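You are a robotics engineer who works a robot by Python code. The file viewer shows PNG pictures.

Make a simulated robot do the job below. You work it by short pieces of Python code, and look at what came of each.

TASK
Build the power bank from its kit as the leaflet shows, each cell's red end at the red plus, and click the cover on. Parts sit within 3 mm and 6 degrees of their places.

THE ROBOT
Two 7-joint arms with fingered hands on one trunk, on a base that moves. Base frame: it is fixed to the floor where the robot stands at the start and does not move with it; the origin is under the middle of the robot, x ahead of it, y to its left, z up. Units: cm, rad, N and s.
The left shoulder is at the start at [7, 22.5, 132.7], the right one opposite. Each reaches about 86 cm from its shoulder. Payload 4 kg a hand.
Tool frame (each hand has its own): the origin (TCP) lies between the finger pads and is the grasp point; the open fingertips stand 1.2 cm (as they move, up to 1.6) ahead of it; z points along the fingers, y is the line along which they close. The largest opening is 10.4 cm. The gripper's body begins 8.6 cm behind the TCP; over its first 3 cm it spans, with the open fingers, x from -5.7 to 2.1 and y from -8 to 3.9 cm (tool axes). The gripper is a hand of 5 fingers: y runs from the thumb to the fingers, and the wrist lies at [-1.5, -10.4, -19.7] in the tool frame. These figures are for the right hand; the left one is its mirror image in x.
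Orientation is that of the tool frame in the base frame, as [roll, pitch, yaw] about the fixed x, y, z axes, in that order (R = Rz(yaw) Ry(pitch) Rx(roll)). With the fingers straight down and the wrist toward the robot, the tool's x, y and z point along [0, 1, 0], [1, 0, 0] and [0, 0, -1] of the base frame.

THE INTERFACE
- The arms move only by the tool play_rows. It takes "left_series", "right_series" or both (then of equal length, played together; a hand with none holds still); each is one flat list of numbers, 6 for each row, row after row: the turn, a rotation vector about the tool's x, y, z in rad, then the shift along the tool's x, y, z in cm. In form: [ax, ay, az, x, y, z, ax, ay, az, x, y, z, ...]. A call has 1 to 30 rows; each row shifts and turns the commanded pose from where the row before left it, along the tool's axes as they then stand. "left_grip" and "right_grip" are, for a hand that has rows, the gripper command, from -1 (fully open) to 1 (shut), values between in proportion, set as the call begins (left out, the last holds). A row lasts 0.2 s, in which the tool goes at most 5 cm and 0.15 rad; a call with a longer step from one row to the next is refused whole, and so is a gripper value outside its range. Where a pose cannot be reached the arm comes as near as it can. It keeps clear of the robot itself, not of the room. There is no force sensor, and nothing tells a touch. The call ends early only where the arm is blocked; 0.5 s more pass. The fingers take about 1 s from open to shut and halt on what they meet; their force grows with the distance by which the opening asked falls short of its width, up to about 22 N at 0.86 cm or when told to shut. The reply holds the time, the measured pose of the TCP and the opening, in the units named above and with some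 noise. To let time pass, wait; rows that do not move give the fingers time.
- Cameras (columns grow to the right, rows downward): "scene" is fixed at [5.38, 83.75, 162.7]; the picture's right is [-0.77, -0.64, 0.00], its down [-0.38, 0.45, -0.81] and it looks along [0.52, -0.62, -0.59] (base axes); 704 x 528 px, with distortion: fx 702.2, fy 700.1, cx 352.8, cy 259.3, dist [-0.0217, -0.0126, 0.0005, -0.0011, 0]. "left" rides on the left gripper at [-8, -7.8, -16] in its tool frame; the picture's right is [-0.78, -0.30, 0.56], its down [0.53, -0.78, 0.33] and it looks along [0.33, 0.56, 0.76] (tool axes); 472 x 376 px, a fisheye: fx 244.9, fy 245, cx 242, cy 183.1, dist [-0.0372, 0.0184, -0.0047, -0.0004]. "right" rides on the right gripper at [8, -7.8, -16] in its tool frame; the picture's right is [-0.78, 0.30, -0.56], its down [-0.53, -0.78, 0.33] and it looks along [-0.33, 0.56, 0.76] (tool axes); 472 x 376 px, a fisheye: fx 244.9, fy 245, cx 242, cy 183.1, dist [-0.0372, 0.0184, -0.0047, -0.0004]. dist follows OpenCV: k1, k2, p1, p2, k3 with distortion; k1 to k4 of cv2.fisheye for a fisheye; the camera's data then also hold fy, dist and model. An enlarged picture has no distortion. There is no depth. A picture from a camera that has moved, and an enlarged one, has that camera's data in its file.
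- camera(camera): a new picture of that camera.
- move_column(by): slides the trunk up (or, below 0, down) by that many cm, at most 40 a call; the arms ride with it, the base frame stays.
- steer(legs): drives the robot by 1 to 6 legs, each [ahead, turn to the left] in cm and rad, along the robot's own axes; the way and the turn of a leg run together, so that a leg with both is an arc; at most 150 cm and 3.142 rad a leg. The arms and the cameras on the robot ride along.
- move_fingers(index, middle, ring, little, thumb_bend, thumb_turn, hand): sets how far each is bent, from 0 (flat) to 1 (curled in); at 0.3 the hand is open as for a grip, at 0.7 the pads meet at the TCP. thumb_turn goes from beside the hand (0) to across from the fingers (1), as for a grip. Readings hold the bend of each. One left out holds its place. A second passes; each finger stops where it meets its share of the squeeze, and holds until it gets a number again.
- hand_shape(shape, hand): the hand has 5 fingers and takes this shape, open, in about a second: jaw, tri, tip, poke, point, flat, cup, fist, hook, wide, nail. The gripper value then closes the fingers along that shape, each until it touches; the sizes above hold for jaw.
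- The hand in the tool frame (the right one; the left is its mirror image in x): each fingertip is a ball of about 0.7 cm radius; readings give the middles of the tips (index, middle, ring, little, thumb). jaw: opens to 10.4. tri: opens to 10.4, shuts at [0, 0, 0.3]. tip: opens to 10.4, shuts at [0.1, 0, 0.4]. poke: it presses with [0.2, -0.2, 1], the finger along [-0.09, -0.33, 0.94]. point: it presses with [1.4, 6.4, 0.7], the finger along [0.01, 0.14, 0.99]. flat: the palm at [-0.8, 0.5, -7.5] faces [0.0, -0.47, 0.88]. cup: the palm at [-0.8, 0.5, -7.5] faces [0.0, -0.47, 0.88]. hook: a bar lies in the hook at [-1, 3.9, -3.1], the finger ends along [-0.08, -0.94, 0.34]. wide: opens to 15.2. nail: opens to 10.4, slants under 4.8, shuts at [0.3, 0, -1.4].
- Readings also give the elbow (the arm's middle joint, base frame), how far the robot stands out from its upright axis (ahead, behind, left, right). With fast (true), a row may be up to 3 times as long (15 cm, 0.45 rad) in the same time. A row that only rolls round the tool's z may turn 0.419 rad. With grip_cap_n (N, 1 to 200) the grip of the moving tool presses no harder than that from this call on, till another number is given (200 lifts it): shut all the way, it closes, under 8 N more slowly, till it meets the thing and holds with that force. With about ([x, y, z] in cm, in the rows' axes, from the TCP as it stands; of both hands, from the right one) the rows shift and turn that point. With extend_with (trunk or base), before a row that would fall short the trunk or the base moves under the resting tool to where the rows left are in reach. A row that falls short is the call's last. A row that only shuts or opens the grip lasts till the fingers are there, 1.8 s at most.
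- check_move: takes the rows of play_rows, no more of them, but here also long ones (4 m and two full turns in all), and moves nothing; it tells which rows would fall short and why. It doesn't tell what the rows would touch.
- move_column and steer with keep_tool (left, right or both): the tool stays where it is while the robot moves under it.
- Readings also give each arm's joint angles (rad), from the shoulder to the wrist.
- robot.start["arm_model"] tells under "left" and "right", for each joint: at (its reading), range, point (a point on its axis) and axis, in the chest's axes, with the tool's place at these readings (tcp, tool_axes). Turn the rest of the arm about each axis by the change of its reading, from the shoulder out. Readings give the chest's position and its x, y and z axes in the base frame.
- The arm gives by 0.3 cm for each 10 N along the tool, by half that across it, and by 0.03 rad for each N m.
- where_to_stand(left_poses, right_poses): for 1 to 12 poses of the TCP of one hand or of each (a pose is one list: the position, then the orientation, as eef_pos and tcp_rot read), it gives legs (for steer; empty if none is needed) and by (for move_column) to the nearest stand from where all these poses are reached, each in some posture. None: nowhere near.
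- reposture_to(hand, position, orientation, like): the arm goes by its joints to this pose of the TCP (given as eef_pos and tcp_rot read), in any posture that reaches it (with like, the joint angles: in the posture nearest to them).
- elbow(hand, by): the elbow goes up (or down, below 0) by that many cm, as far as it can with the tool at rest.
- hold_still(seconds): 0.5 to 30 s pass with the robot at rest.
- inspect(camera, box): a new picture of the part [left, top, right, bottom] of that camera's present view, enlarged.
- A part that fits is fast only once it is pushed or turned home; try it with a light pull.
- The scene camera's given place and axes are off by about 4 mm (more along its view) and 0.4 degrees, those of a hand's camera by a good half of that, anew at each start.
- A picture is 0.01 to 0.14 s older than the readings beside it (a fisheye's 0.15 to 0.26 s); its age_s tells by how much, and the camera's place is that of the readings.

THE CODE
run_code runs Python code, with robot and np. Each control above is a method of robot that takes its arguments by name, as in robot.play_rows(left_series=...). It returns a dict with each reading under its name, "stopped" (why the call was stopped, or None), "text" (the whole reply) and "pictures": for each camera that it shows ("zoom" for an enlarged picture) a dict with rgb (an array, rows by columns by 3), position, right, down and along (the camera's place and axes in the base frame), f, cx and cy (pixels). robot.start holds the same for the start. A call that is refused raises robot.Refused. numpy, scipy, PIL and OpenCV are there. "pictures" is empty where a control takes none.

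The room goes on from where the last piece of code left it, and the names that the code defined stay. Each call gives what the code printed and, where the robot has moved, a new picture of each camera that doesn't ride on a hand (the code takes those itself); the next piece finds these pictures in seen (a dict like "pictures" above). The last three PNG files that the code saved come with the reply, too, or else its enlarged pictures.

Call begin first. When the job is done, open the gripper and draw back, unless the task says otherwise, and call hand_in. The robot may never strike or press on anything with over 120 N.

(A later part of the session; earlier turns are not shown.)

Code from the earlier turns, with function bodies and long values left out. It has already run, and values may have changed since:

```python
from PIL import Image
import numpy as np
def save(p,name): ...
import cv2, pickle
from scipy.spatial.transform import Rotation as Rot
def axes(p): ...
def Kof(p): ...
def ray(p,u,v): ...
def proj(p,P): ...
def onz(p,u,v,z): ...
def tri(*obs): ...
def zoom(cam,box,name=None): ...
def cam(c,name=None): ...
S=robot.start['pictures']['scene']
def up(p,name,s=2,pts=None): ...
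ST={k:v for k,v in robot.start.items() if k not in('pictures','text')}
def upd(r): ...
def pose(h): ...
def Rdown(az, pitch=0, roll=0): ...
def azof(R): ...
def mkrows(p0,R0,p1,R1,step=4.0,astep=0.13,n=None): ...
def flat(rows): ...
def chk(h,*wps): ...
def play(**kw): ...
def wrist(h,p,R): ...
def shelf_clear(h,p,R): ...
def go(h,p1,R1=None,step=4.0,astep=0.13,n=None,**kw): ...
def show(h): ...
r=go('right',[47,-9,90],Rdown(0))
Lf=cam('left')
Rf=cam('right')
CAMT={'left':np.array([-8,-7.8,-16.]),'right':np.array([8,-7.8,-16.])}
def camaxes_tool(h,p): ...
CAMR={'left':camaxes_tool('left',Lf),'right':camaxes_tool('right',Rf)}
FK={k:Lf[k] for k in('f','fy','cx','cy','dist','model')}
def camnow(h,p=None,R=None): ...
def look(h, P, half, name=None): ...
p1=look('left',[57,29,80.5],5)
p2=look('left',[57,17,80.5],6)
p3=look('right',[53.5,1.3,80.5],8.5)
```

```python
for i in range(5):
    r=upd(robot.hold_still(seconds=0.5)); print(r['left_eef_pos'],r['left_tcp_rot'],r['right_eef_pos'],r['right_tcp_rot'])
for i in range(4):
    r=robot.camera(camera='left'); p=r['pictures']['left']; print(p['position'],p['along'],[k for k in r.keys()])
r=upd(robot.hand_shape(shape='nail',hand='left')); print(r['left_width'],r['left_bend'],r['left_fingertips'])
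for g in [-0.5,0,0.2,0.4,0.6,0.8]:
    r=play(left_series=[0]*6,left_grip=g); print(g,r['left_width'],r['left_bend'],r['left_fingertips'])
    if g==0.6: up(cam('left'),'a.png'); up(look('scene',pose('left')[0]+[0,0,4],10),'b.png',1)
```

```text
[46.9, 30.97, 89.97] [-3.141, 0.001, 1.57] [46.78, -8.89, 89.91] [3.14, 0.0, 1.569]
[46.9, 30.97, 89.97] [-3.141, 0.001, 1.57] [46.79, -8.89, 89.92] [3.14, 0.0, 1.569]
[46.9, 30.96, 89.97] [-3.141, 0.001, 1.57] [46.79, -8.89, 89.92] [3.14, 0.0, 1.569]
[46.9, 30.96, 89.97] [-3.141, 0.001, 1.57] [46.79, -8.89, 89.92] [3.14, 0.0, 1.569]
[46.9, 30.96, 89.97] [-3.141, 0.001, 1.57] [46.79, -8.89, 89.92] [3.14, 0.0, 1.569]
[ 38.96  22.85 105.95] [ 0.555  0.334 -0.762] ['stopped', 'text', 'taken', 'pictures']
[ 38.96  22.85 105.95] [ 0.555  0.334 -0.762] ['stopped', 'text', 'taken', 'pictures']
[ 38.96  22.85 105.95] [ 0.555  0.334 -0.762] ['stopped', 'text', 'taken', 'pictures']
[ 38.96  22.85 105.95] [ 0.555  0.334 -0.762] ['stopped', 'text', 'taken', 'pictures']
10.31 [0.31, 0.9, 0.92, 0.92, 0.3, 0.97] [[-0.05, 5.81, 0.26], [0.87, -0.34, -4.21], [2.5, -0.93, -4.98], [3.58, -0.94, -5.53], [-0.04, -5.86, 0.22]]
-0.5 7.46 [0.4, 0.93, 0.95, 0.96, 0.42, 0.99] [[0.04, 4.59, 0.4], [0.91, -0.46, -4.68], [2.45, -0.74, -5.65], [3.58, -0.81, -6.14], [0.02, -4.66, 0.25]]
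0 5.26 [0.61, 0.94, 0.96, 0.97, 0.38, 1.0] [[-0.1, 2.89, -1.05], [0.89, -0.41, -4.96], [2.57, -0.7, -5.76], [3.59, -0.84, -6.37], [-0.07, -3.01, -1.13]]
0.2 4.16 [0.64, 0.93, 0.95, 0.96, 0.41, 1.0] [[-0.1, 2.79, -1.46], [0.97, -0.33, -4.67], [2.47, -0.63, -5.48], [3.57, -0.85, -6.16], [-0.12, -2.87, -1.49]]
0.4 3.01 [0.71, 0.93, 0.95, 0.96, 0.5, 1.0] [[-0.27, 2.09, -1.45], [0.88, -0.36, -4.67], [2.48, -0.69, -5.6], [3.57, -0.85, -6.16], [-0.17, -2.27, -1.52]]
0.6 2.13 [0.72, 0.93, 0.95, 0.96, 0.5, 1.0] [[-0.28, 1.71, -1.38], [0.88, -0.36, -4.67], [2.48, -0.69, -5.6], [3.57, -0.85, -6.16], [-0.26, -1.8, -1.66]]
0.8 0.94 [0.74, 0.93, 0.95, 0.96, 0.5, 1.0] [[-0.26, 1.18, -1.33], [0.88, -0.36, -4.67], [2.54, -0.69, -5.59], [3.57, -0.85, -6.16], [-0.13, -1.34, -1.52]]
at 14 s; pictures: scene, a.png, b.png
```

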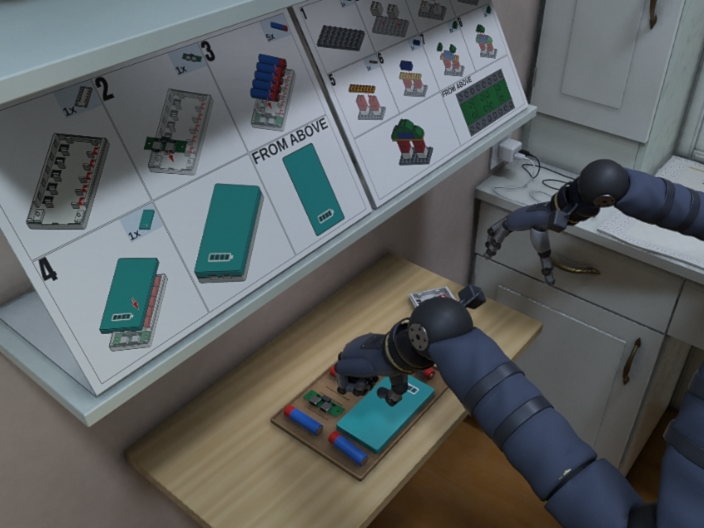

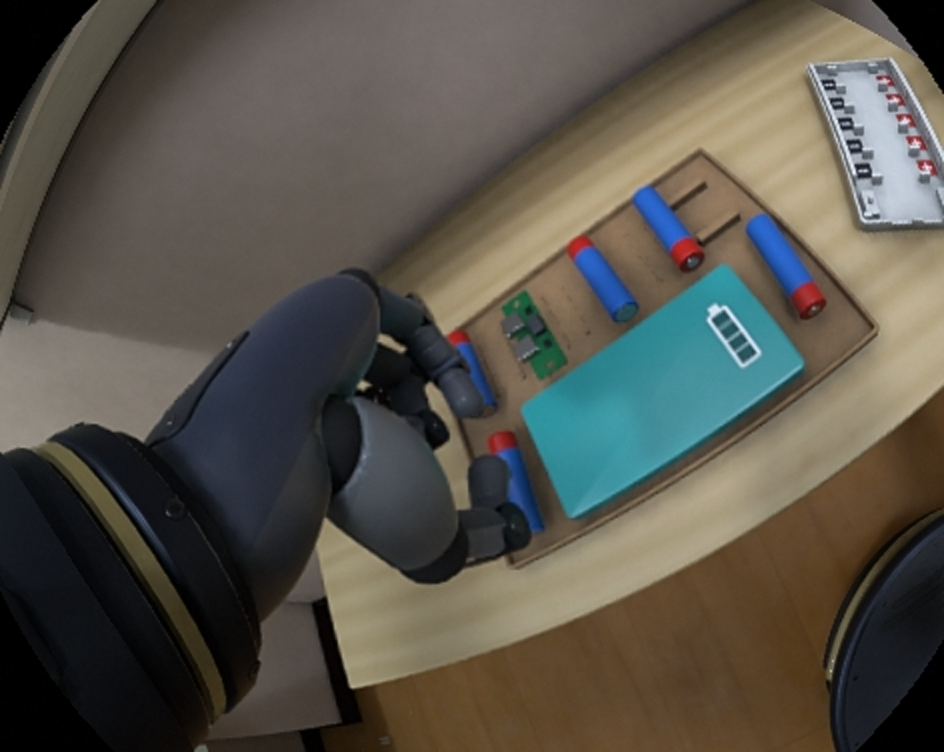

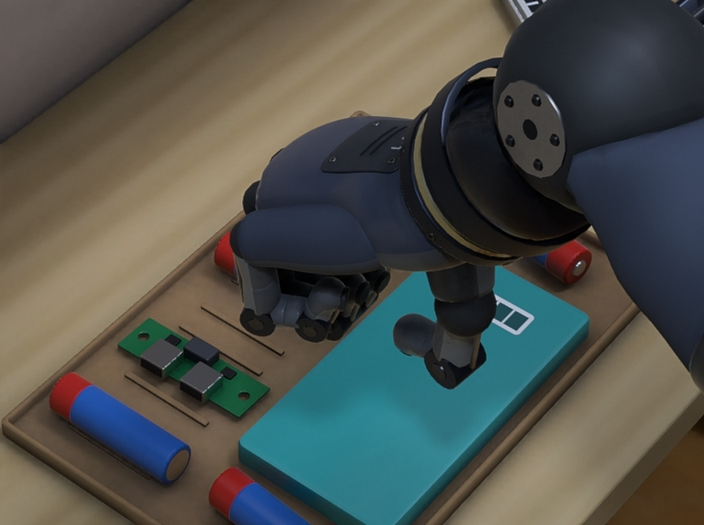

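```python
def frame2(az):
    a=np.radians(az); return np.array([np.cos(a),np.sin(a),0]),np.array([-np.sin(a),np.cos(a),0])
def rect(p,C,e1,e2,h1,h2,res):
    # image: right = e1, up = e2
    a=np.arange(-h1,h1+1e-9,1/res); b=np.arange(h2,-h2-1e-9,-1/res)
    A,B=np.meshgrid(a,b); P=np.array(C,float)+A[...,None]*e1+B[...,None]*e2
    uv=proj(p,P.reshape(-1,3)).reshape(A.shape+(2,)).astype(np.float32)
    return cv2.remap(np.asarray(p['rgb']).astype(np.uint8),uv[...,0],uv[...,1],cv2.INTER_CUBIC)
def grid(im,h1,h2,res,step=1.0,o=(0,0),alpha=0.35):
    g=im.copy()
    for a in np.arange(np.ceil((o[0]-h1)/step)*step,o[0]+h1+1e-6,step):
        x=int(round((a-o[0]+h1)*res)); cv2.line(g,(x,0),(x,im.shape[0]),(255,255,0),1)
    for b in np.arange(np.ceil((o[1]-h2)/step)*step,o[1]+h2+1e-6,step):
        y=int(round((h2-b+o[1])*res)); cv2.line(g,(0,y),(im.shape[1],y),(255,255,0),1)
    g=cv2.addWeighted(g,alpha,im,1-alpha,0)
    for a in np.arange(np.ceil((o[0]-h1)/step)*step,o[0]+h1+1e-6,step):
        x=int(round((a-o[0]+h1)*res)); cv2.putText(g,'%g'%round(a,2),(x+2,12),0,0.4,(255,0,255),1)
    for b in np.arange(np.ceil((o[1]-h2)/step)*step,o[1]+h2+1e-6,step):
        y=int(round((h2-b+o[1])*res)); cv2.putText(g,'%g'%round(b,2),(2,y-2),0,0.4,(255,0,255),1)
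    return g
def ortho(p,C,h1,h2,res=50,az=0,name=None,step=1.0,rel=False):
    e1,e2=frame2(az); im=rect(p,C,e1,e2,h1,h2,res)
    g=grid(im,h1,h2,res,step,(0,0) if (rel or az!=0) else (C[0],C[1]))
    if name: Image.fromarray(g).save(name)
    return g
ortho(p3,[53.5,1.3,80.2],9,7,55,name='a.png')
ortho(p1,[57,29,80.5],5,4,90,name='b.png')
p4=look('left',[49,17,81.5],4); ortho(p4,[49,17,81.5],4,4,90,name='c.png')
```

```text
at 14 s; pictures: a.png, b.png, c.png
```

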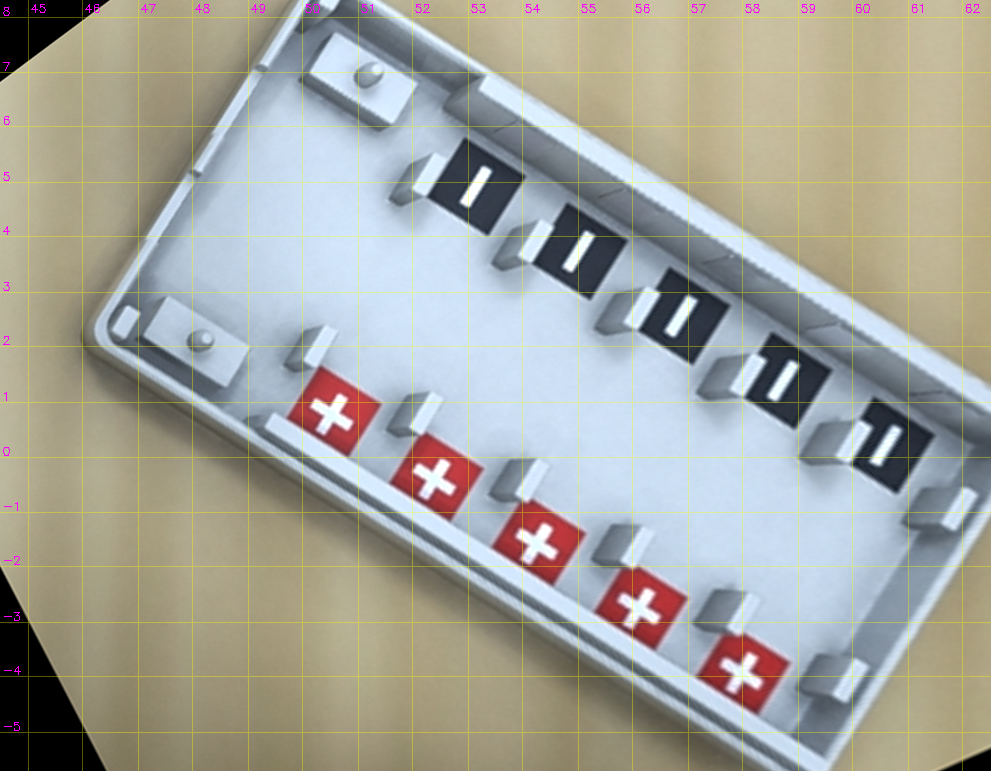

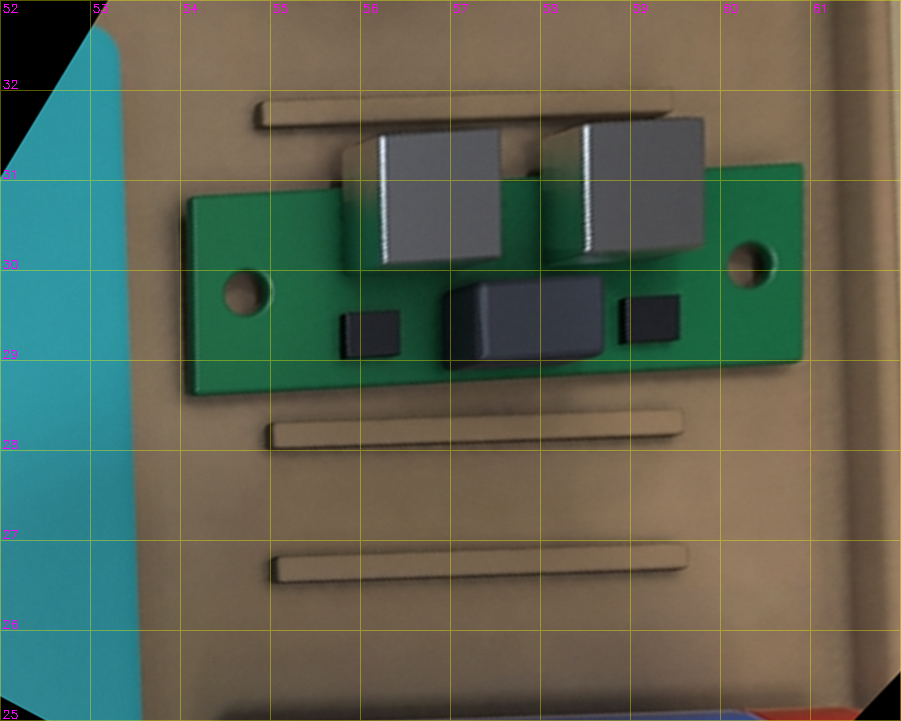

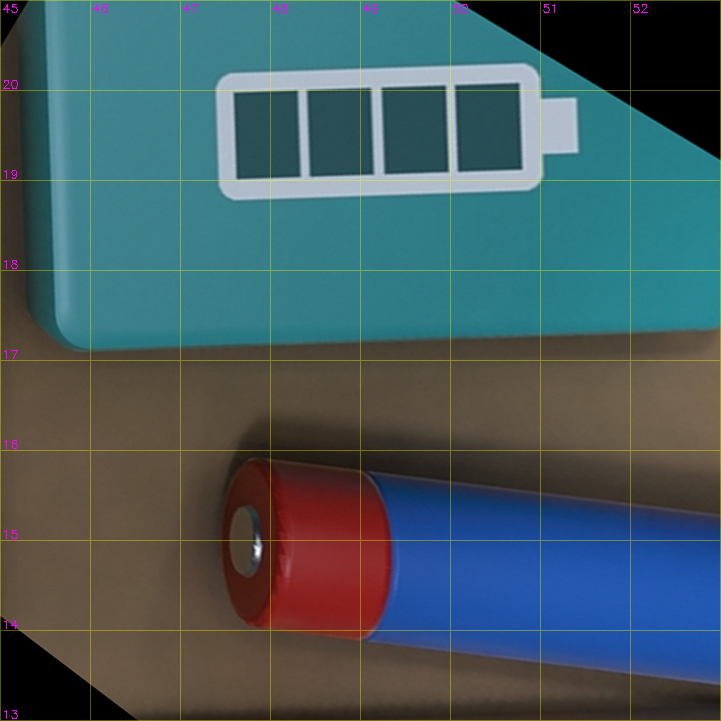

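```python
Rf0=robot.start['pictures'].get('right')
Rf=cam('right'); Sn=cam('scene')
# cabinet handle (door, vertical) and drawer handle, bottom corner
print(onz(Rf,364/2,682/2,0),onz(Rf,428/2,490/2,0))
for z in (85,90,95): print(z,onz(S,476,190,z),onz(S,703,275,z))
up(Sn,'a.png')
```

```text
[ 26.12  -47.347   0.   ] [ 75.89  -45.083   0.   ]
85 [ 68.91  -33.714  85.   ] [ 20.949 -34.528  85.   ]
90 [ 64.822 -26.156  90.   ] [ 19.947 -26.916  90.   ]
95 [ 60.734 -18.597  95.   ] [ 18.945 -19.305  95.   ]
at 14 s; pictures: a.png
```

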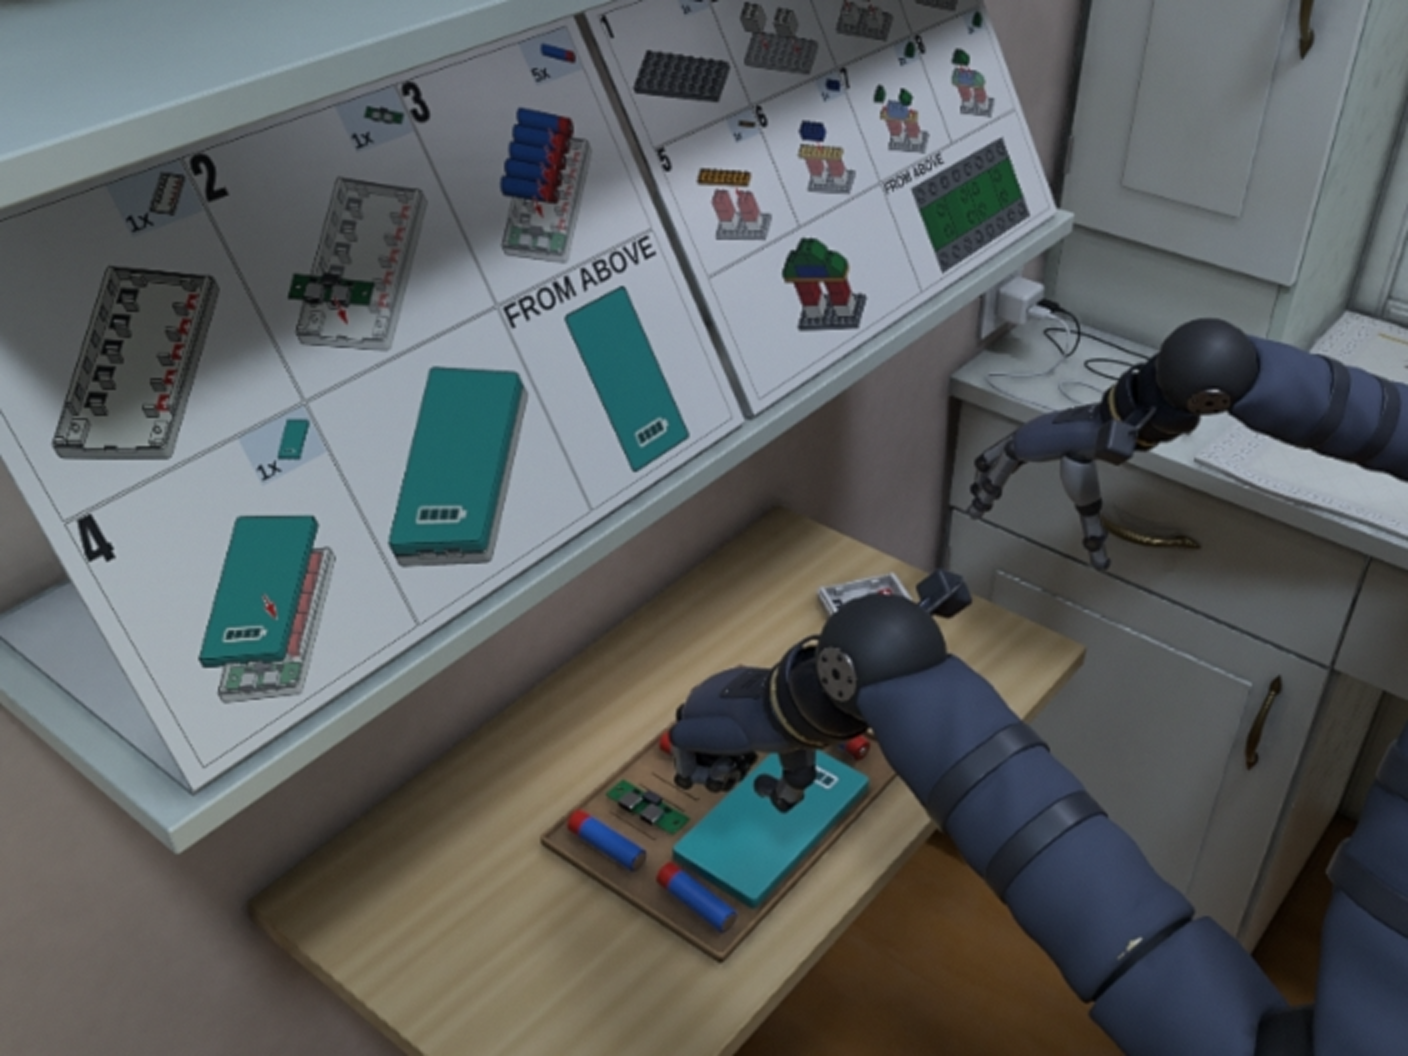

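```python
upd(robot.hand_shape(shape='tip',hand='right'))
r=play(right_series=[0]*6,right_grip=0.5); print(r['right_width'],r['right_fingertips'])
HC=np.array([54.2,1.2,80.2])
VR=[]
def grab(h,lst,P,half):
    upd(robot.hold_still(seconds=0.5))
    p=look(h,P,half); lst.append(p); return p
grab('right',VR,HC,8.5)
poses=[([50,-6,86],0,0,0),([53,-5,85.5],30,0,0),([52,-7,85.5],60,0,0),([52,-6,87],30,-25,0),([50,-5,88],0,-25,0),([48,-3,86],-31,0,0),([50,-6,87],0,-10,20),([50,-6,87],0,-10,-20)]
for P,az,pi,ro in poses:
    try:
        r=go('right',P,Rdown(az,pi,ro))
    except AssertionError as e:
        print('skip',P,e); continue
    show('right'); grab('right',VR,HC,8.5)
    if r.get('stopped'): break
def mosaic(ims,cols,name):
    h=max(i.shape[0] for i in ims);w=max(i.shape[1] for i in ims)
    rows=(len(ims)+cols-1)//cols; M=np.zeros((rows*h,cols*w,3),np.uint8)
    for k,i in enumerate(ims): M[k//cols*h:k//cols*h+i.shape[0],k%cols*w:k%cols*w+i.shape[1]]=i
    Image.fromarray(M).save(name)
mosaic([ortho(p,HC,8.5,5,28,az=-32.2,step=5) for p in VR],3,'a.png')
```

```text
2.53 [[0.07, 1.78, 0.29], [-0.84, -0.37, -4.73], [-2.59, -0.74, -5.67], [-3.67, -0.79, -6.19], [-0.04, -2.0, 0.3]]
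right [50.07 -6.04 86.01] az 0.01 z [-0.001 -0.    -1.   ] w 2.66 elbow [16.57, -27.95, 101.65] q [0.258, 0.209, -0.719, 1.714, -0.106, -1.29, 0.766] t 18.4
right [53.17 -5.18 85.61] az 30.32 z [ 0.    -0.006 -1.   ] w 2.66 elbow [21.5, -31.96, 104.68] q [0.433, 0.333, -0.801, 1.576, 0.377, -1.03, 0.26] t 20.2
right [52.06 -6.95 85.43] az 59.89 z [ 0.006 -0.003 -1.   ] w 2.66 elbow [24.06, -36.04, 107.63] q [0.56, 0.478, -0.911, 1.497, 0.949, -0.923, -0.4] t 22.1
right [51.74 -5.92 87.19] az 30.10 z [ 0.364  0.213 -0.907] w 2.66 elbow [10.71, -32.38, 101.38] q [0.068, 0.344, -0.555, 1.737, 0.241, -0.531, 0.101] t 24.3
right [50.13 -4.88 88.08] az 0.06 z [ 0.422  0.01  -0.907] w 2.66 elbow [3.85, -19.36, 99.86] q [-0.15, -0.077, -0.433, 1.791, -0.679, -0.712, 0.635] t 26.1
right [48.02 -3.21 85.7 ] az -31.39 z [-0.    -0.003 -1.   ] w 2.66 elbow [24.73, -26.78, 105.09] q [0.557, 0.192, -1.19, 1.592, -0.059, -1.707, 1.641] t 29.8
right [49.97 -5.98 87.11] az -0.14 z [ 0.166  0.34  -0.926] w 2.66 elbow [21.6, -40.64, 109.44] q [0.529, 0.635, -1.244, 1.808, -0.061, -0.852, 1.545] t 31.9
right [50.   -5.88 86.96] az 0.16 z [ 0.168 -0.345 -0.923] w 2.66 elbow [26.92, -30.18, 107.53] q [0.665, 0.291, -1.408, 1.644, -0.178, -1.604, 1.234] t 34.0
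at 34 s; pictures: scene, a.png
```

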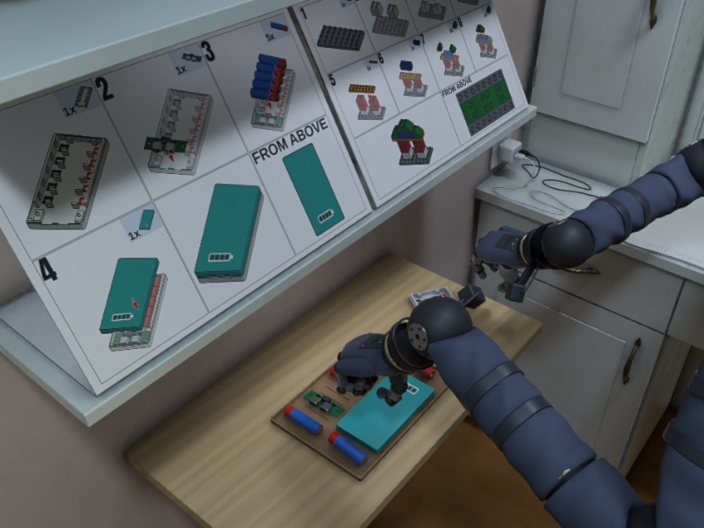

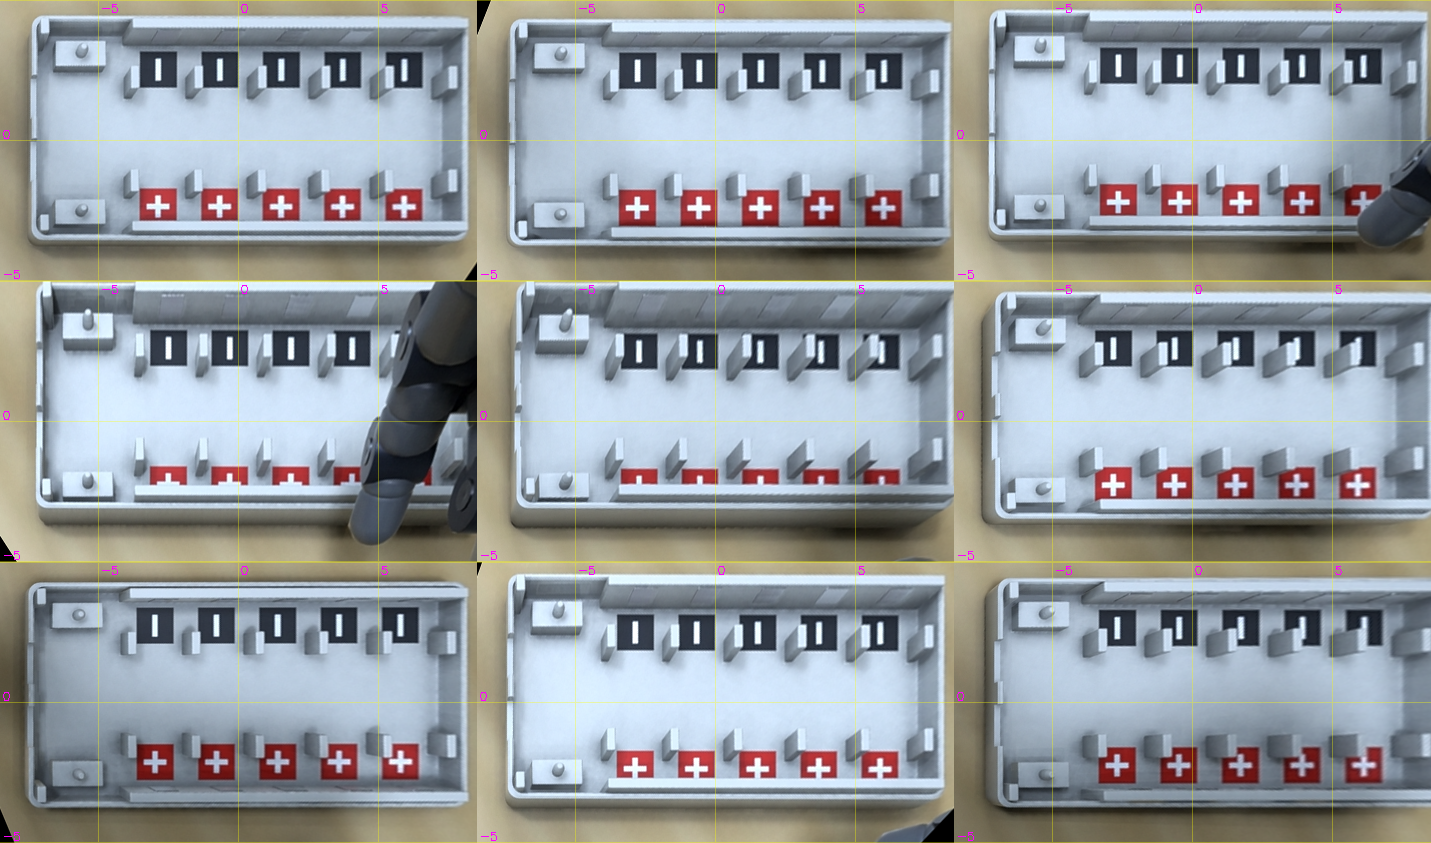

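```python
from scipy.optimize import least_squares
from scipy import ndimage as ndi
def hpt(H,u,v,z=0):  # H=(x,y,az,z0)
    e1,e2=frame2(H[2]); return np.array([H[0],H[1],H[3]])+u*e1+v*e2+np.array([0,0,z])
H0=np.array([54.2,1.2,-32.2,80.2])
SU=[-2.85+2.2*i for i in range(5)]
def tmpl(kind,res):
    h=0.52; a=np.arange(-int(h*res),int(h*res)+1)/res; A,B=np.meshgrid(a,a)
    def bar(A,B,w,l): return np.clip((w-abs(A))*res+.5,0,1)*np.clip((l-abs(B))*res+.5,0,1)
    t=bar(A,B,0.1,0.4)
    if kind>0: t=np.maximum(t,bar(B,A,0.1,0.4))
    return cv2.GaussianBlur(t.astype(np.float32),(0,0),0.03*res)
def subpix(M):
    y,x=np.unravel_index(np.argmax(M),M.shape)
    if not(0<y<M.shape[0]-1 and 0<x<M.shape[1]-1): return x,y,-1
    dx=.5*(M[y,x-1]-M[y,x+1])/(M[y,x-1]-2*M[y,x]+M[y,x+1]); dy=.5*(M[y-1,x]-M[y+1,x])/(M[y-1,x]-2*M[y,x]+M[y+1,x])
    return x+dx,y+dy,M[y,x]
def signs(p,H,thr=0.93,win=1.2):
    res=50; e1,e2=frame2(H[2]); out=[]
    for i,u in enumerate(SU):
        for kind,v in((1,-2.43),(-1,2.43)):
            C=hpt(H,u,v); im=rect(p,C,e1,e2,win,win,res)[...,1].astype(np.float32)
            T=tmpl(kind,res); M=cv2.matchTemplate(im,T,cv2.TM_CCOEFF_NORMED); x,y,s=subpix(M)
            if s>thr:
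                c=(T.shape[0]-1)/2; P=C+((x+c)/res-win)*e1+(win-(y+c)/res)*e2
                out.append((i,kind,proj(p,P)[0],round(float(s),3)))
    return out
for p in VR:
    p['signs']=signs(p,H0); print([(i,k,s) for i,k,_,s in p['signs']])
    P,R=p['pose']; print('   ',R.T@(p['position']-P), Rot.from_matrix(CAMR['right'].T@R.T@axes(p)).as_rotvec()*1000)
```

```text
[(0, 1, 0.972), (0, -1, 0.992), (1, 1, 0.973), (1, -1, 0.99), (2, 1, 0.968), (2, -1, 0.982), (3, 1, 0.967), (4, 1, 0.96)]
    [  8.056  -7.799 -15.992] [0.217 0.069 0.6  ]
[(0, 1, 0.99), (0, -1, 0.987), (1, 1, 0.992), (1, -1, 0.991), (2, 1, 0.989), (2, -1, 0.962), (3, 1, 0.96), (4, 1, 0.937)]
    [  7.905  -7.808 -15.934] [1.15  2.532 2.951]
[(0, 1, 0.933), (0, -1, 0.992), (1, 1, 0.934), (1, -1, 0.996), (2, 1, 0.938), (2, -1, 0.992), (3, 1, 0.935)]
    [  8.245  -7.688 -15.84 ] [1.943 2.394 1.237]
[(0, -1, 0.985), (1, -1, 0.994), (2, -1, 0.99), (3, -1, 0.991)]
    [  8.136  -7.808 -15.874] [1.826 1.448 2.376]
[(0, -1, 0.991)]
    [  8.023  -7.769 -15.785] [-0.489  0.058  2.443]
[(0, 1, 0.958), (1, 1, 0.949), (2, 1, 0.94), (3, 1, 0.935), (4, 1, 0.95)]
    [  8.039  -7.855 -15.906] [0.493 1.753 3.542]
[(0, 1, 0.992), (0, -1, 0.988), (1, 1, 0.993), (1, -1, 0.993), (2, 1, 0.961), (2, -1, 0.959)]
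    [  8.069  -7.834 -16.023] [ 1.505 -0.317  1.878]
[(0, -1, 0.986), (1, -1, 0.993), (2, -1, 0.984)]
    [  8.043  -7.914 -15.904] [1.726 2.717 2.18 ]
[]
    [  7.943  -7.74  -15.896] [1.647 0.388 2.738]
at 34 s; pictures: none, as the robot has not moved
```

```python
r=go('right',[44,-16,90],Rdown(10)); show('right')
upd(robot.hand_shape(shape='tip',hand='left'))
r=play(left_series=[0]*6,left_grip=0.5)
VL=[]
poses=[([47,16,88],0,0,0),([52,12,86],0,0,0),([55,10,85.5],-31,0,0),([58,10,85],-60,0,0),([59,6,85],-90,0,0),([55,10,87],-31,-20,0),([52,10,88],0,-20,0),([50,10,86.5],30,0,0),([52,10,87],0,-10,20),([53,10,87],-10,-10,-20),([56,9,86],-45,0,10)]
for P,az,pi,ro in poses:
    try:
        r=go('left',P,Rdown(az,pi,ro))
    except AssertionError as e:
        print('skip',P,e); continue
    show('left'); grab('left',VL,HC,8.5)
    if r.get('stopped'): break
mosaic([ortho(p,HC,8.5,5,28,az=-32.2,step=5) for p in VL],3,'a.png')
```

```text
right [ 44.05 -16.13  89.98] az 9.98 z [-0.007  0.005 -1.   ] w 2.66 elbow [20.59, -46.7, 114.95] q [0.616, 0.892, -1.267, 2.091, 0.264, -1.124, 1.148] t 36.4
left [47.04 16.05 88.13] az -0.05 z [-0.001 -0.001 -1.   ] w 2.51 elbow [8.92, 29.9, 100.52] q [0.005, 0.246, -0.354, 1.965, -0.026, -1.286, 0.436] t 40.9
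left [52.12 12.02 85.95] az 0.01 z [-0.004  0.002 -1.   ] w 2.51 elbow [14.98, 28.84, 100.85] q [0.194, 0.218, -0.506, 1.721, -0.044, -1.225, 0.56] t 42.3
left [54.76  9.99 85.49] az -30.64 z [ 0.006  0.008 -1.   ] w 2.51 elbow [20.06, 33.16, 103.94] q [0.379, 0.358, -0.635, 1.553, 0.463, -1.014, 0.058] t 44.2
left [58.23 10.07 84.9 ] az -60.72 z [-0.002 -0.002 -1.   ] w 2.51 elbow [26.49, 33.2, 107.92] q [0.618, 0.363, -0.737, 1.201, 1.058, -0.993, -0.714] t 46.1
left [58.83  5.89 84.89] az -89.77 z [-0.002 -0.    -1.   ] w 2.51 elbow [31.77, 26.91, 111.17] q [0.815, 0.18, -0.791, 0.806, 1.293, -1.204, -1.342] t 47.8
left [55.19 10.13 86.94] az -31.16 z [ 0.297 -0.176 -0.938] w 2.51 elbow [13.16, 32.19, 101.62] q [0.136, 0.321, -0.421, 1.646, 0.513, -0.649, -0.199] t 50.4
left [52.09 10.   88.15] az 0.58 z [ 0.342 -0.005 -0.94 ] w 2.51 elbow [6.24, 21.76, 99.46] q [-0.077, -0.007, -0.337, 1.819, -0.414, -0.819, 0.463] t 52.4
left [50.06 10.06 86.37] az 30.15 z [ 0.002  0.002 -1.   ] w 2.51 elbow [12.69, 19.07, 100.28] q [0.115, -0.075, -0.44, 1.689, -0.545, -1.436, 0.934] t 54.2
left [51.94 10.17 86.9 ] az -0.43 z [ 0.162  0.346 -0.924] w 2.51 elbow [17.11, 27.28, 101.62] q [0.274, 0.192, -0.827, 1.663, -0.489, -1.377, 0.766] t 56.0
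left [52.95  9.84 87.09] az -9.99 z [ 0.101 -0.363 -0.926] w 2.51 elbow [15.51, 37.85, 104.84] q [0.244, 0.522, -0.667, 1.703, 0.433, -0.698, 0.613] t 58.3
left [56.04  9.23 86.09] az -45.10 z [ 0.127  0.125 -0.984] w 2.51 elbow [25.28, 36.75, 109.09] q [0.63, 0.504, -1.042, 1.531, 0.562, -0.866, 0.075] t 60.6
at 61 s; pictures: scene, a.png
```

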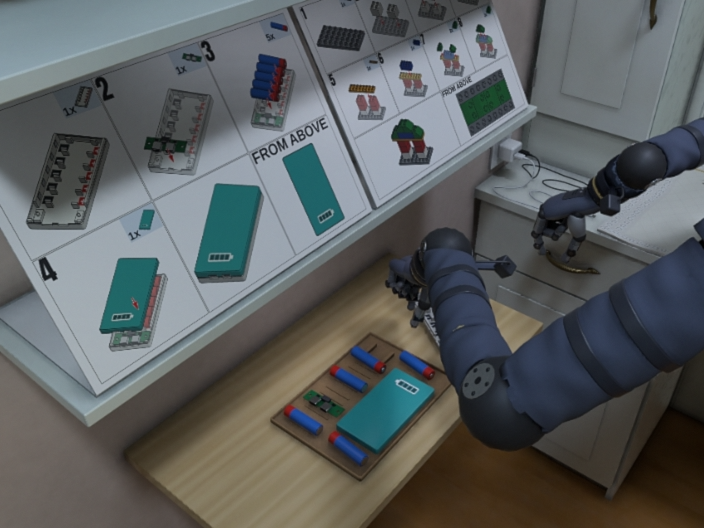

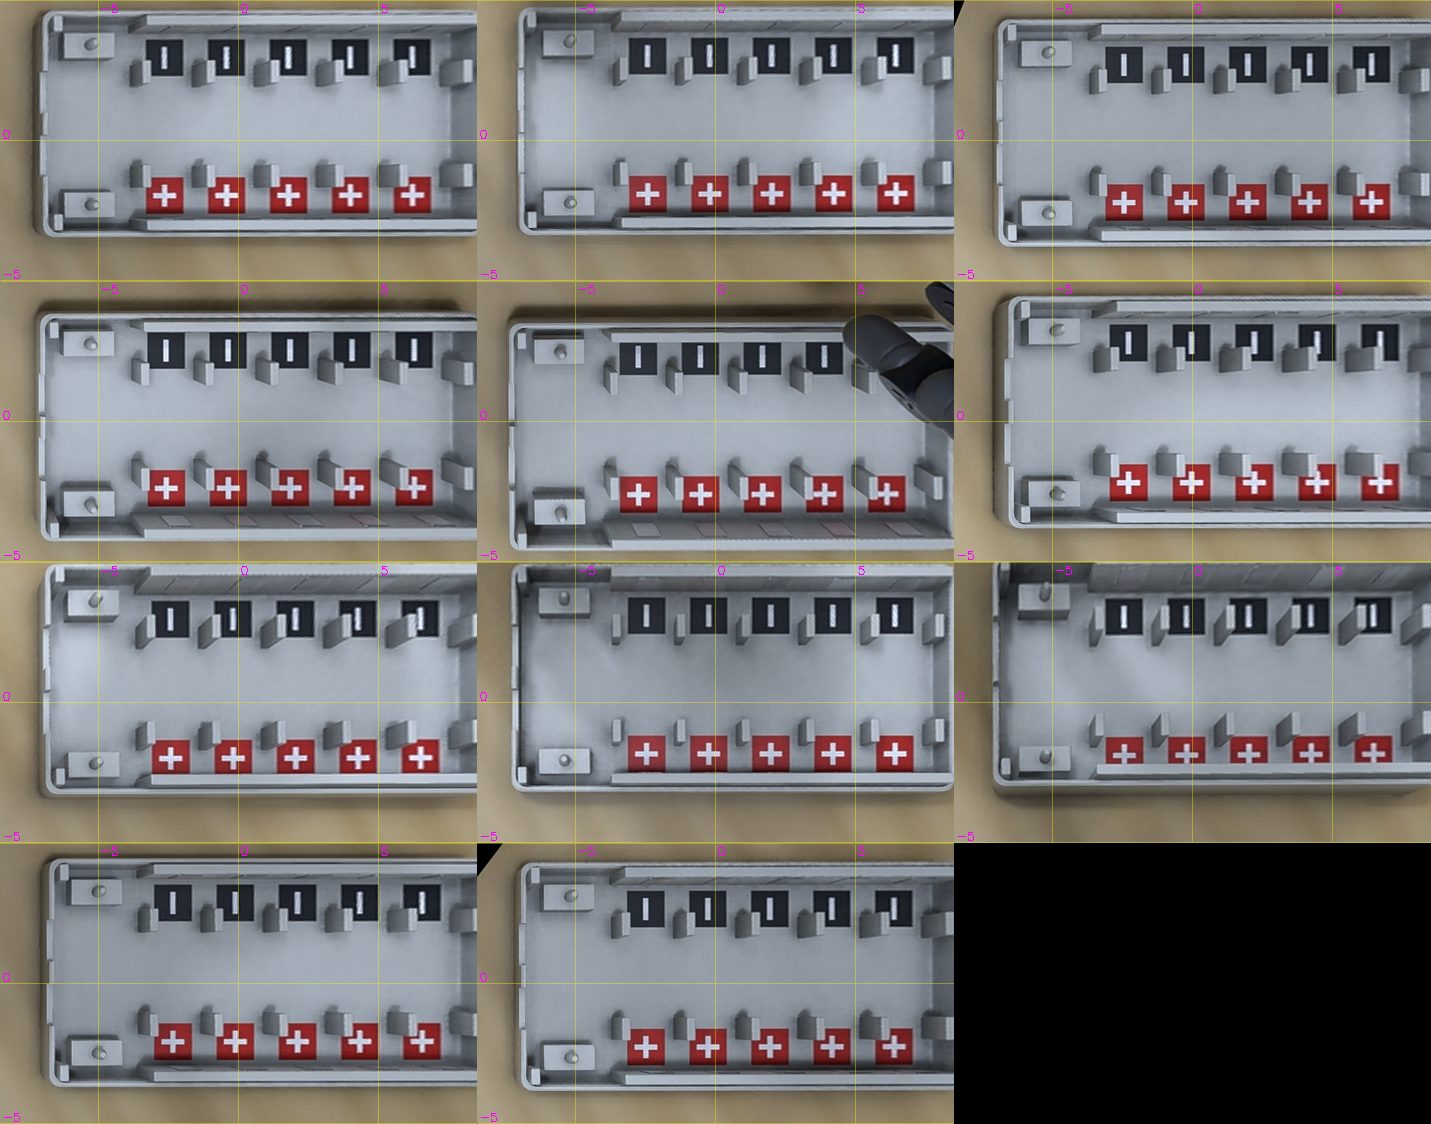

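```python
def tmpl(kind,res):
    hu=0.3 if kind<0 else 0.5; hv=0.52
    a=np.arange(-int(hu*res),int(hu*res)+1)/res; b=np.arange(-int(hv*res),int(hv*res)+1)/res; A,B=np.meshgrid(a,b)
    def bar(A,B,w,l): return np.clip((w-abs(A))*res+.5,0,1)*np.clip((l-abs(B))*res+.5,0,1)
    t=bar(A,B,0.1,0.4)
    if kind>0: t=np.maximum(t,bar(B,A,0.1,0.4))
    return cv2.GaussianBlur(t.astype(np.float32),(0,0),0.03*res)
def signs(p,H,thr=0.93,win=1.3):
    res=50; e1,e2=frame2(H[2]); out=[]
    for i,u in enumerate(SU):
        for kind,v in((1,-2.43),(-1,2.43)):
            C=hpt(H,u,v); im=rect(p,C,e1,e2,win,win,res)[...,1].astype(np.float32)
            T=tmpl(kind,res); M=cv2.matchTemplate(im,T,cv2.TM_CCOEFF_NORMED); x,y,s=subpix(M)
            if s>thr:
                P=C+((x+(T.shape[1]-1)/2)/res-win)*e1+(win-(y+(T.shape[0]-1)/2)/res)*e2
                out.append((i,kind,proj(p,P)[0],round(float(s),3)))
    return out
for p in VR+VL:
    p['signs']=signs(p,H0,0.92)
print([len(p['signs']) for p in VR+VL])
def corr(p,m,src='pic',e=None):
    # m: 6 mount corr (t in cam axes cm, rotvec in cam axes)
    q=dict(p)
    if src=='pic': A=axes(p);o=np.array(p['position'])
    else:
        P,R=p['pose'];A=R@CAMR[p['hand']];o=P+R@CAMT[p['hand']]
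        if src=='avg':
            A=A@Rot.from_rotvec(0.5*Rot.from_matrix(A.T@axes(p)).as_rotvec()).as_matrix();o=(o+p['position'])/2
    U,_,Vt=np.linalg.svd(A);A=U@Vt
    o=o+A@m[:3];A=A@Rot.from_rotvec(m[3:]).as_matrix()
    if e is not None: o=o+e[:3];A=Rot.from_rotvec(e[3:]).as_matrix()@A
    q.update(position=o,right=A[:,0],down=A[:,1],along=A[:,2]);return q
VV=[p for p in VR+VL if len(p['signs'])>0]
def ba(src,st=0.06,sr=0.0012):
    def f(x):
        H=x[:4];pit,hv=x[4:6];m={'right':x[6:12],'left':x[12:18]};r=[]
        for k,p in enumerate(VV):
            e=x[18+6*k:24+6*k]; q=corr(p,m[p['hand']],src,e)
            for i,kind,uv,s in p['signs']:
                X=hpt(H,1.55+(i-2)*pit,-kind*hv); o,d=ray(q,*uv); w=X-o; w=w-d*(w@d); r+=list(w/0.012)
            r+=list(e[:3]/st)+list(e[3:]/sr)
        for h in m: r+=list(m[h][:3]/0.25)+list(m[h][3:]/0.004)
        return np.array(r)
    x0=np.concatenate([H0,[2.2,2.43],np.zeros(12+6*len(VV))])
    s=least_squares(f,x0,loss='soft_l1',f_scale=2.5,x_scale='jac'); x=s.x
    sd=np.sqrt(np.diag(np.linalg.inv(s.jac.T@s.jac)))
    E=x[18:].reshape(-1,6)
    print(src,'cost',s.cost,'H',x[:6],'+-',sd[:6]);print(' R',x[6:9],x[9:12]*1000,sd[6:9]);print(' L',x[12:15],x[15:18]*1000,sd[12:15]);print(' e',E[:,:3].std(0),E[:,3:].std(0)*1000)
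    return x
XB={s:ba(s) for s in('pic','read','avg')}
```

```text
[10, 10, 9, 4, 3, 6, 8, 5, 2, 5, 10, 7, 7, 7, 1, 8, 10, 4, 5, 5]
pic cost 32.55710969842893 H [ 54.447   1.531 -32.045  80.218   2.216   2.458] +- [0.04  0.036 0.135 0.084 0.011 0.012]
 R [-0.063 -0.195 -0.231] [ 2.988  0.168 -2.826] [0.071 0.061 0.096]
 L [ 0.006  0.426 -0.154] [ 1.276  0.153 -1.303] [0.063 0.058 0.09 ]
 e [0.051 0.055 0.032] [0.304 0.358 0.617]
read cost 33.11366393222169 H [ 54.57    1.556 -32.056  80.263   2.212   2.454] +- [0.039 0.035 0.132 0.085 0.01  0.012]
 R [-0.091 -0.305 -0.112] [ 3.542  0.647 -0.761] [0.069 0.061 0.093]
 L [ 0.045  0.336 -0.083] [1.143 0.25  0.984] [0.063 0.058 0.087]
 e [0.038 0.064 0.03 ] [0.467 0.266 0.727]
avg cost 23.928360559831358 H [ 54.51    1.542 -32.049  80.243   2.214   2.456] +- [0.039 0.035 0.133 0.084 0.011 0.012]
 R [-0.073 -0.251 -0.173] [ 3.29   0.401 -1.814] [0.069 0.06  0.094]
 L [ 0.023  0.378 -0.12 ] [ 1.181  0.171 -0.188] [0.062 0.058 0.088]
 e [0.037 0.047 0.023] [0.314 0.212 0.585]
at 61 s; pictures: none, as the robot has not moved
```

```python
x=XB['avg']; H=x[:4].copy(); PIT,HV=x[4:6]; MNT={'right':x[6:12].copy(),'left':x[12:18].copy()}
VQ=[corr(p,MNT[p['hand']],'avg',x[18+6*k:24+6*k]) for k,p in enumerate(VV)]
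def toH(P,Hh=None):
    Hh=H if Hh is None else Hh
    e1,e2=frame2(Hh[2]); d=np.array(P)-np.array([Hh[0],Hh[1],Hh[3]]); return np.array([d@e1,d@e2,d[2]])
def hortho(p,u,v,z,h1,h2,res,step=1.0):
    e1,e2=frame2(H[2]); return grid(rect(p,hpt(H,u,v,z),e1,e2,h1,h2,res),h1,h2,res,step,(u,v))
for k,q in enumerate(VQ): print(k,toH(q['position']))
mosaic([hortho(VQ[k],-5.5,0,0,2.6,4.8,90,0.5) for k in (3,13,14)],3,'a.png')
mosaic([hortho(VQ[k],5,0,0,3.6,4.8,90,0.5) for k in (7,16)],2,'b.png')
```

```text
0 [-11.921 -10.01   25.854]
1 [-10.527  -5.884  21.863]
2 [-8.613 -9.272 21.547]
3 [ -5.794 -16.512  21.247]
4 [-12.076 -16.109  18.271]
5 [-16.352  -8.351  19.208]
6 [-10.953   0.809  21.686]
7 [-10.227 -12.528  23.209]
8 [-15.207  -2.715  17.43 ]
9 [-16.777  -2.749  23.813]
10 [-10.376  -3.462  21.607]
11 [-12.269  -0.824  21.028]
12 [-12.336   6.108  20.599]
13 [-9.802  8.655 20.737]
14 [-17.06   -0.53   18.755]
15 [-13.465  -7.735  20.159]
16 [-5.232 -6.082 22.079]
17 [ -8.548 -10.436  17.377]
18 [-15.256   0.194  22.841]
19 [-13.045  -1.265  20.106]
at 61 s; pictures: a.png, b.png
```

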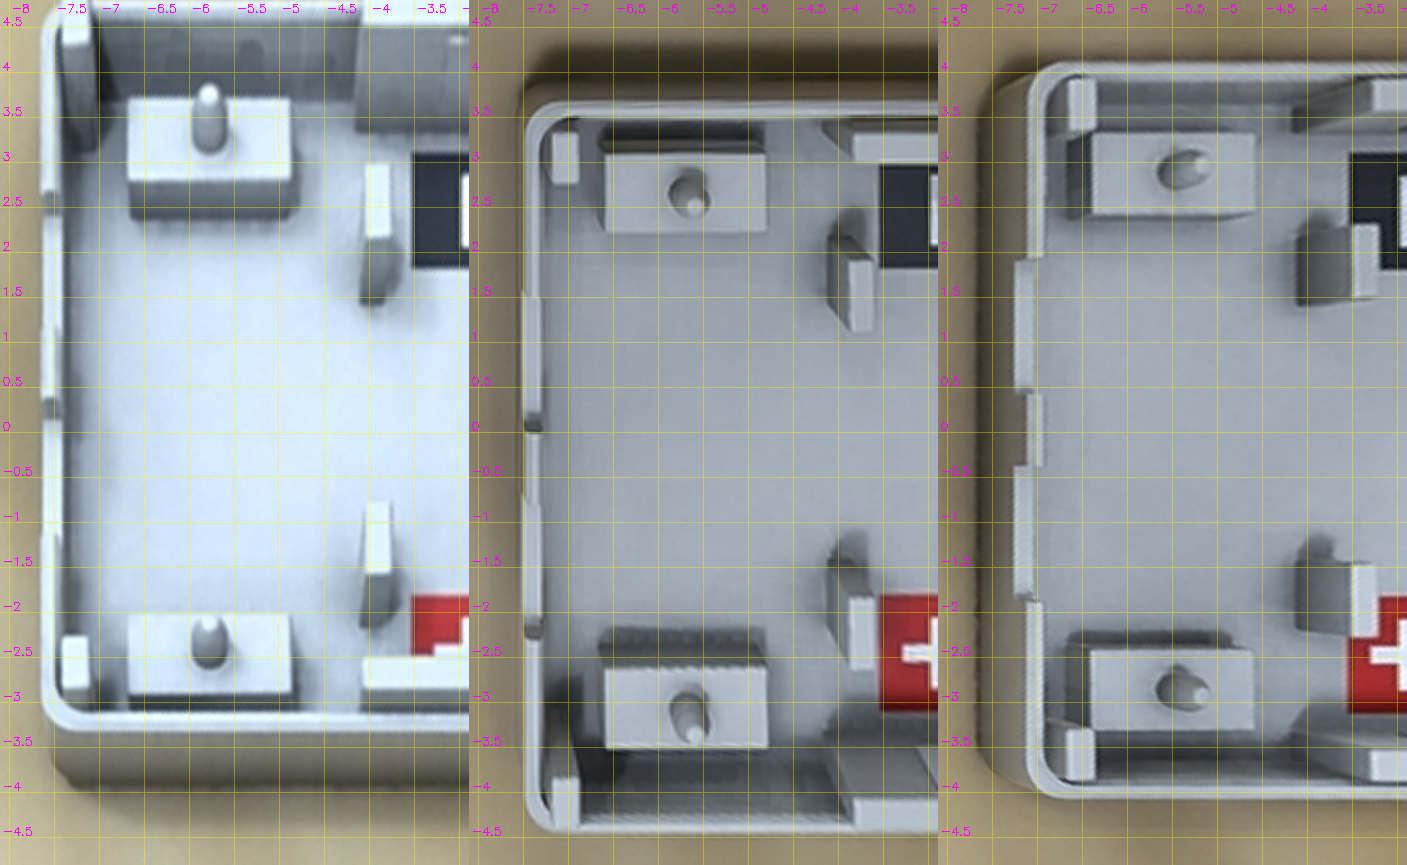

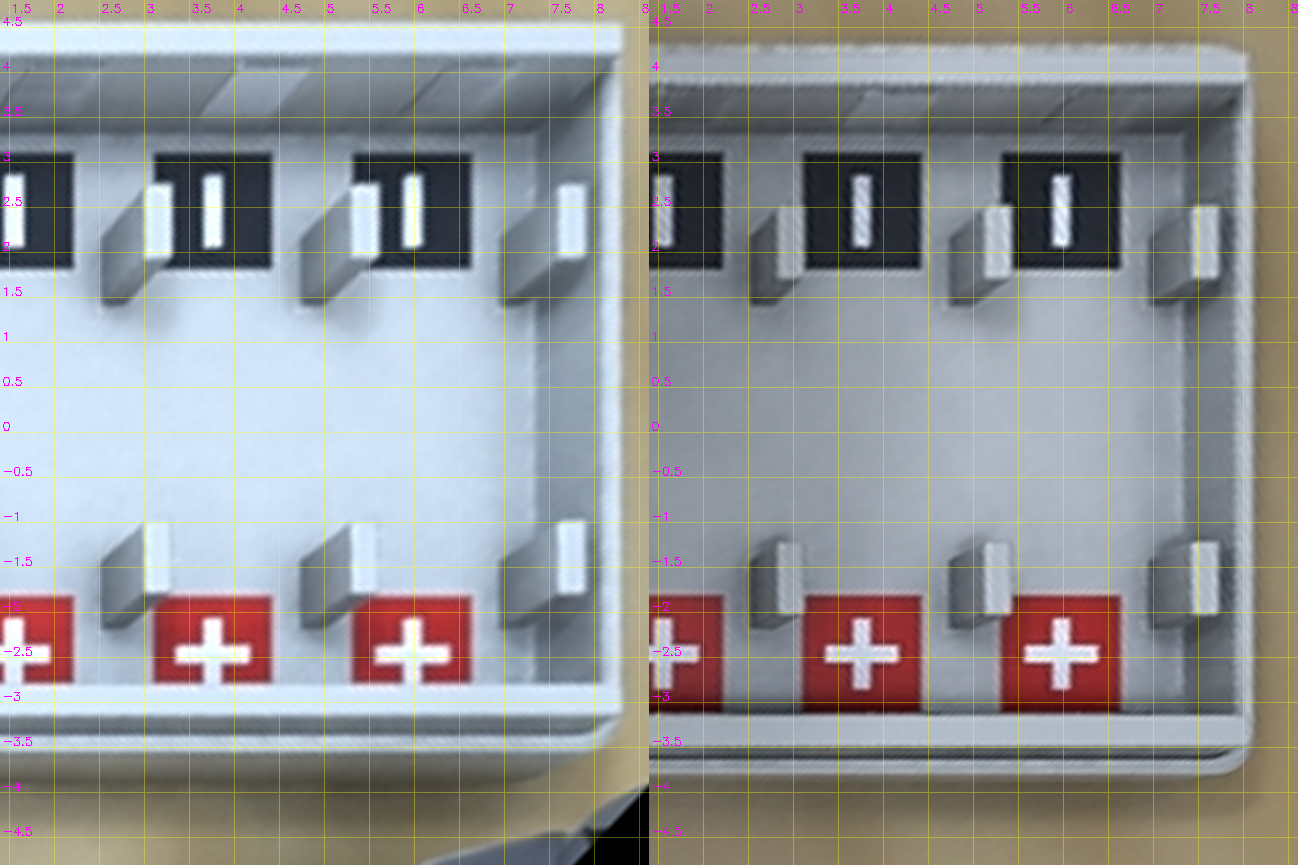

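```python
def trio(views,pts,u0,v0,res,z=0):
    obs=[]
    for k,(a,b) in zip(views,pts):
        P=hpt(H,u0+a/res,v0-b/res,z); obs.append((k,*proj(k,P)[0]))
    X,r=tri(*obs); return toH(X),r
vs=[VQ[k] for k in(3,13,14)]
for n,pts in dict(dowel1=[(209,92),(226,207),(265,166)],dowel2=[(209,622),(226,736),(265,695)],pad=[(291,180),(297,232),(316,215)],pad2=[(128,98),(136,153),(153,133)],rib=[(390,165),(404,260),(440,225)],post=[(88,637),(110,778),(156,729)],rail=[(363,659),(386,798),(433,750)],
   tooth=[(52,398),(64,422),(97,393)],wallplus=[(200,730),(230,833),(260,799)]).items():
    print(n,*trio(vs,pts,-8.1,4.8,90))
```

```text
dowel1 [-5.789  2.79   1.012] [0.02, 0.01, 0.02]
dowel2 [-5.787 -2.794  1.002] [0.01, 0.01, 0.0]
pad [-4.9    2.356  0.469] [0.02, 0.02, 0.02]
pad2 [-6.666  3.231  0.49 ] [0.01, 0.0, 0.01]
rib [-3.853  2.18   0.855] [0.01, 0.02, 0.01]
post [-7.053 -3.109  1.224] [0.01, 0.0, 0.01]
rail [-4.167 -3.329  1.21 ] [0.01, 0.01, 0.01]
tooth [-7.396  0.277  0.358] [0.18, 0.04, 0.21]
wallplus [-5.805 -3.885  0.937] [0.07, 0.07, 0.02]
at 61 s; pictures: none, as the robot has not moved
```

```python
def cal(p): return corr(p,MNT[p['hand']],'avg')
r=go('left',[46,14,88],Rdown(-20)); r=go('left',[43,9,95],Rdown(-10)); show('left')
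r=go('right',[50,-13,90],Rdown(50,-35)); show('right')
up(cam('right'),'a.png')
def tips(h):
    P,R=pose(h); return P+np.array(ST[h+'_fingertips'])@R.T
def side(p,h='left',res=70):
    P,R=pose(h); return grid(rect(p,P-R[:,2]*1.5,R[:,1],-R[:,2],5,4,res),5,4,res,1,(0,1.5))
ims=[]
r=play(left_series=[0]*6,left_grip=0.6); print(r['left_width'],r['left_fingertips'])
ims.append(side(cal(look('right',pose('left')[0]+[0,0,1.5],6))))
upd(robot.hand_shape(shape='nail',hand='left'))
for g in (0.25,0.5,0.65):
    r=play(left_series=[0]*6,left_grip=g); print(r['left_width'],r['left_fingertips'])
    ims.append(side(cal(look('right',pose('left')[0]+[0,0,1.5],6))))
mosaic(ims,2,'b.png')
print(camnow('right')['position'])
```

```text
left [43.04  8.96 95.  ] az -10.13 z [ 0.003 -0.003 -1.   ] w 2.52 elbow [17.66, 37.95, 105.42] q [0.328, 0.529, -0.853, 2.18, 0.145, -1.489, 0.822] t 63.5
right [ 50.07 -12.86  89.95] az 50.40 z [ 0.371  0.439 -0.819] w 2.66 elbow [16.39, -47.33, 113.16] q [0.412, 0.901, -1.075, 1.688, -0.202, 0.134, 1.0] t 65.6
1.98 [[-0.03, 1.64, 0.34], [0.78, -0.4, -4.89], [2.49, -0.66, -5.51], [3.67, -0.85, -6.16], [0.01, -1.76, 0.3]]
3.86 [[-0.17, 2.49, -1.4], [0.78, -0.4, -4.89], [2.49, -0.71, -5.54], [3.62, -0.88, -6.28], [-0.14, -2.64, -1.42]]
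2.69 [[-0.19, 1.95, -1.39], [0.92, -0.4, -4.71], [2.51, -0.7, -5.47], [3.55, -0.84, -6.18], [-0.19, -2.11, -1.48]]
1.83 [[-0.29, 1.65, -1.45], [0.92, -0.4, -4.71], [2.48, -0.73, -5.61], [3.67, -0.79, -6.24], [-0.32, -1.66, -1.51]]
[ 33.866 -19.642  98.521]
at 71 s; pictures: scene, a.png, b.png
```

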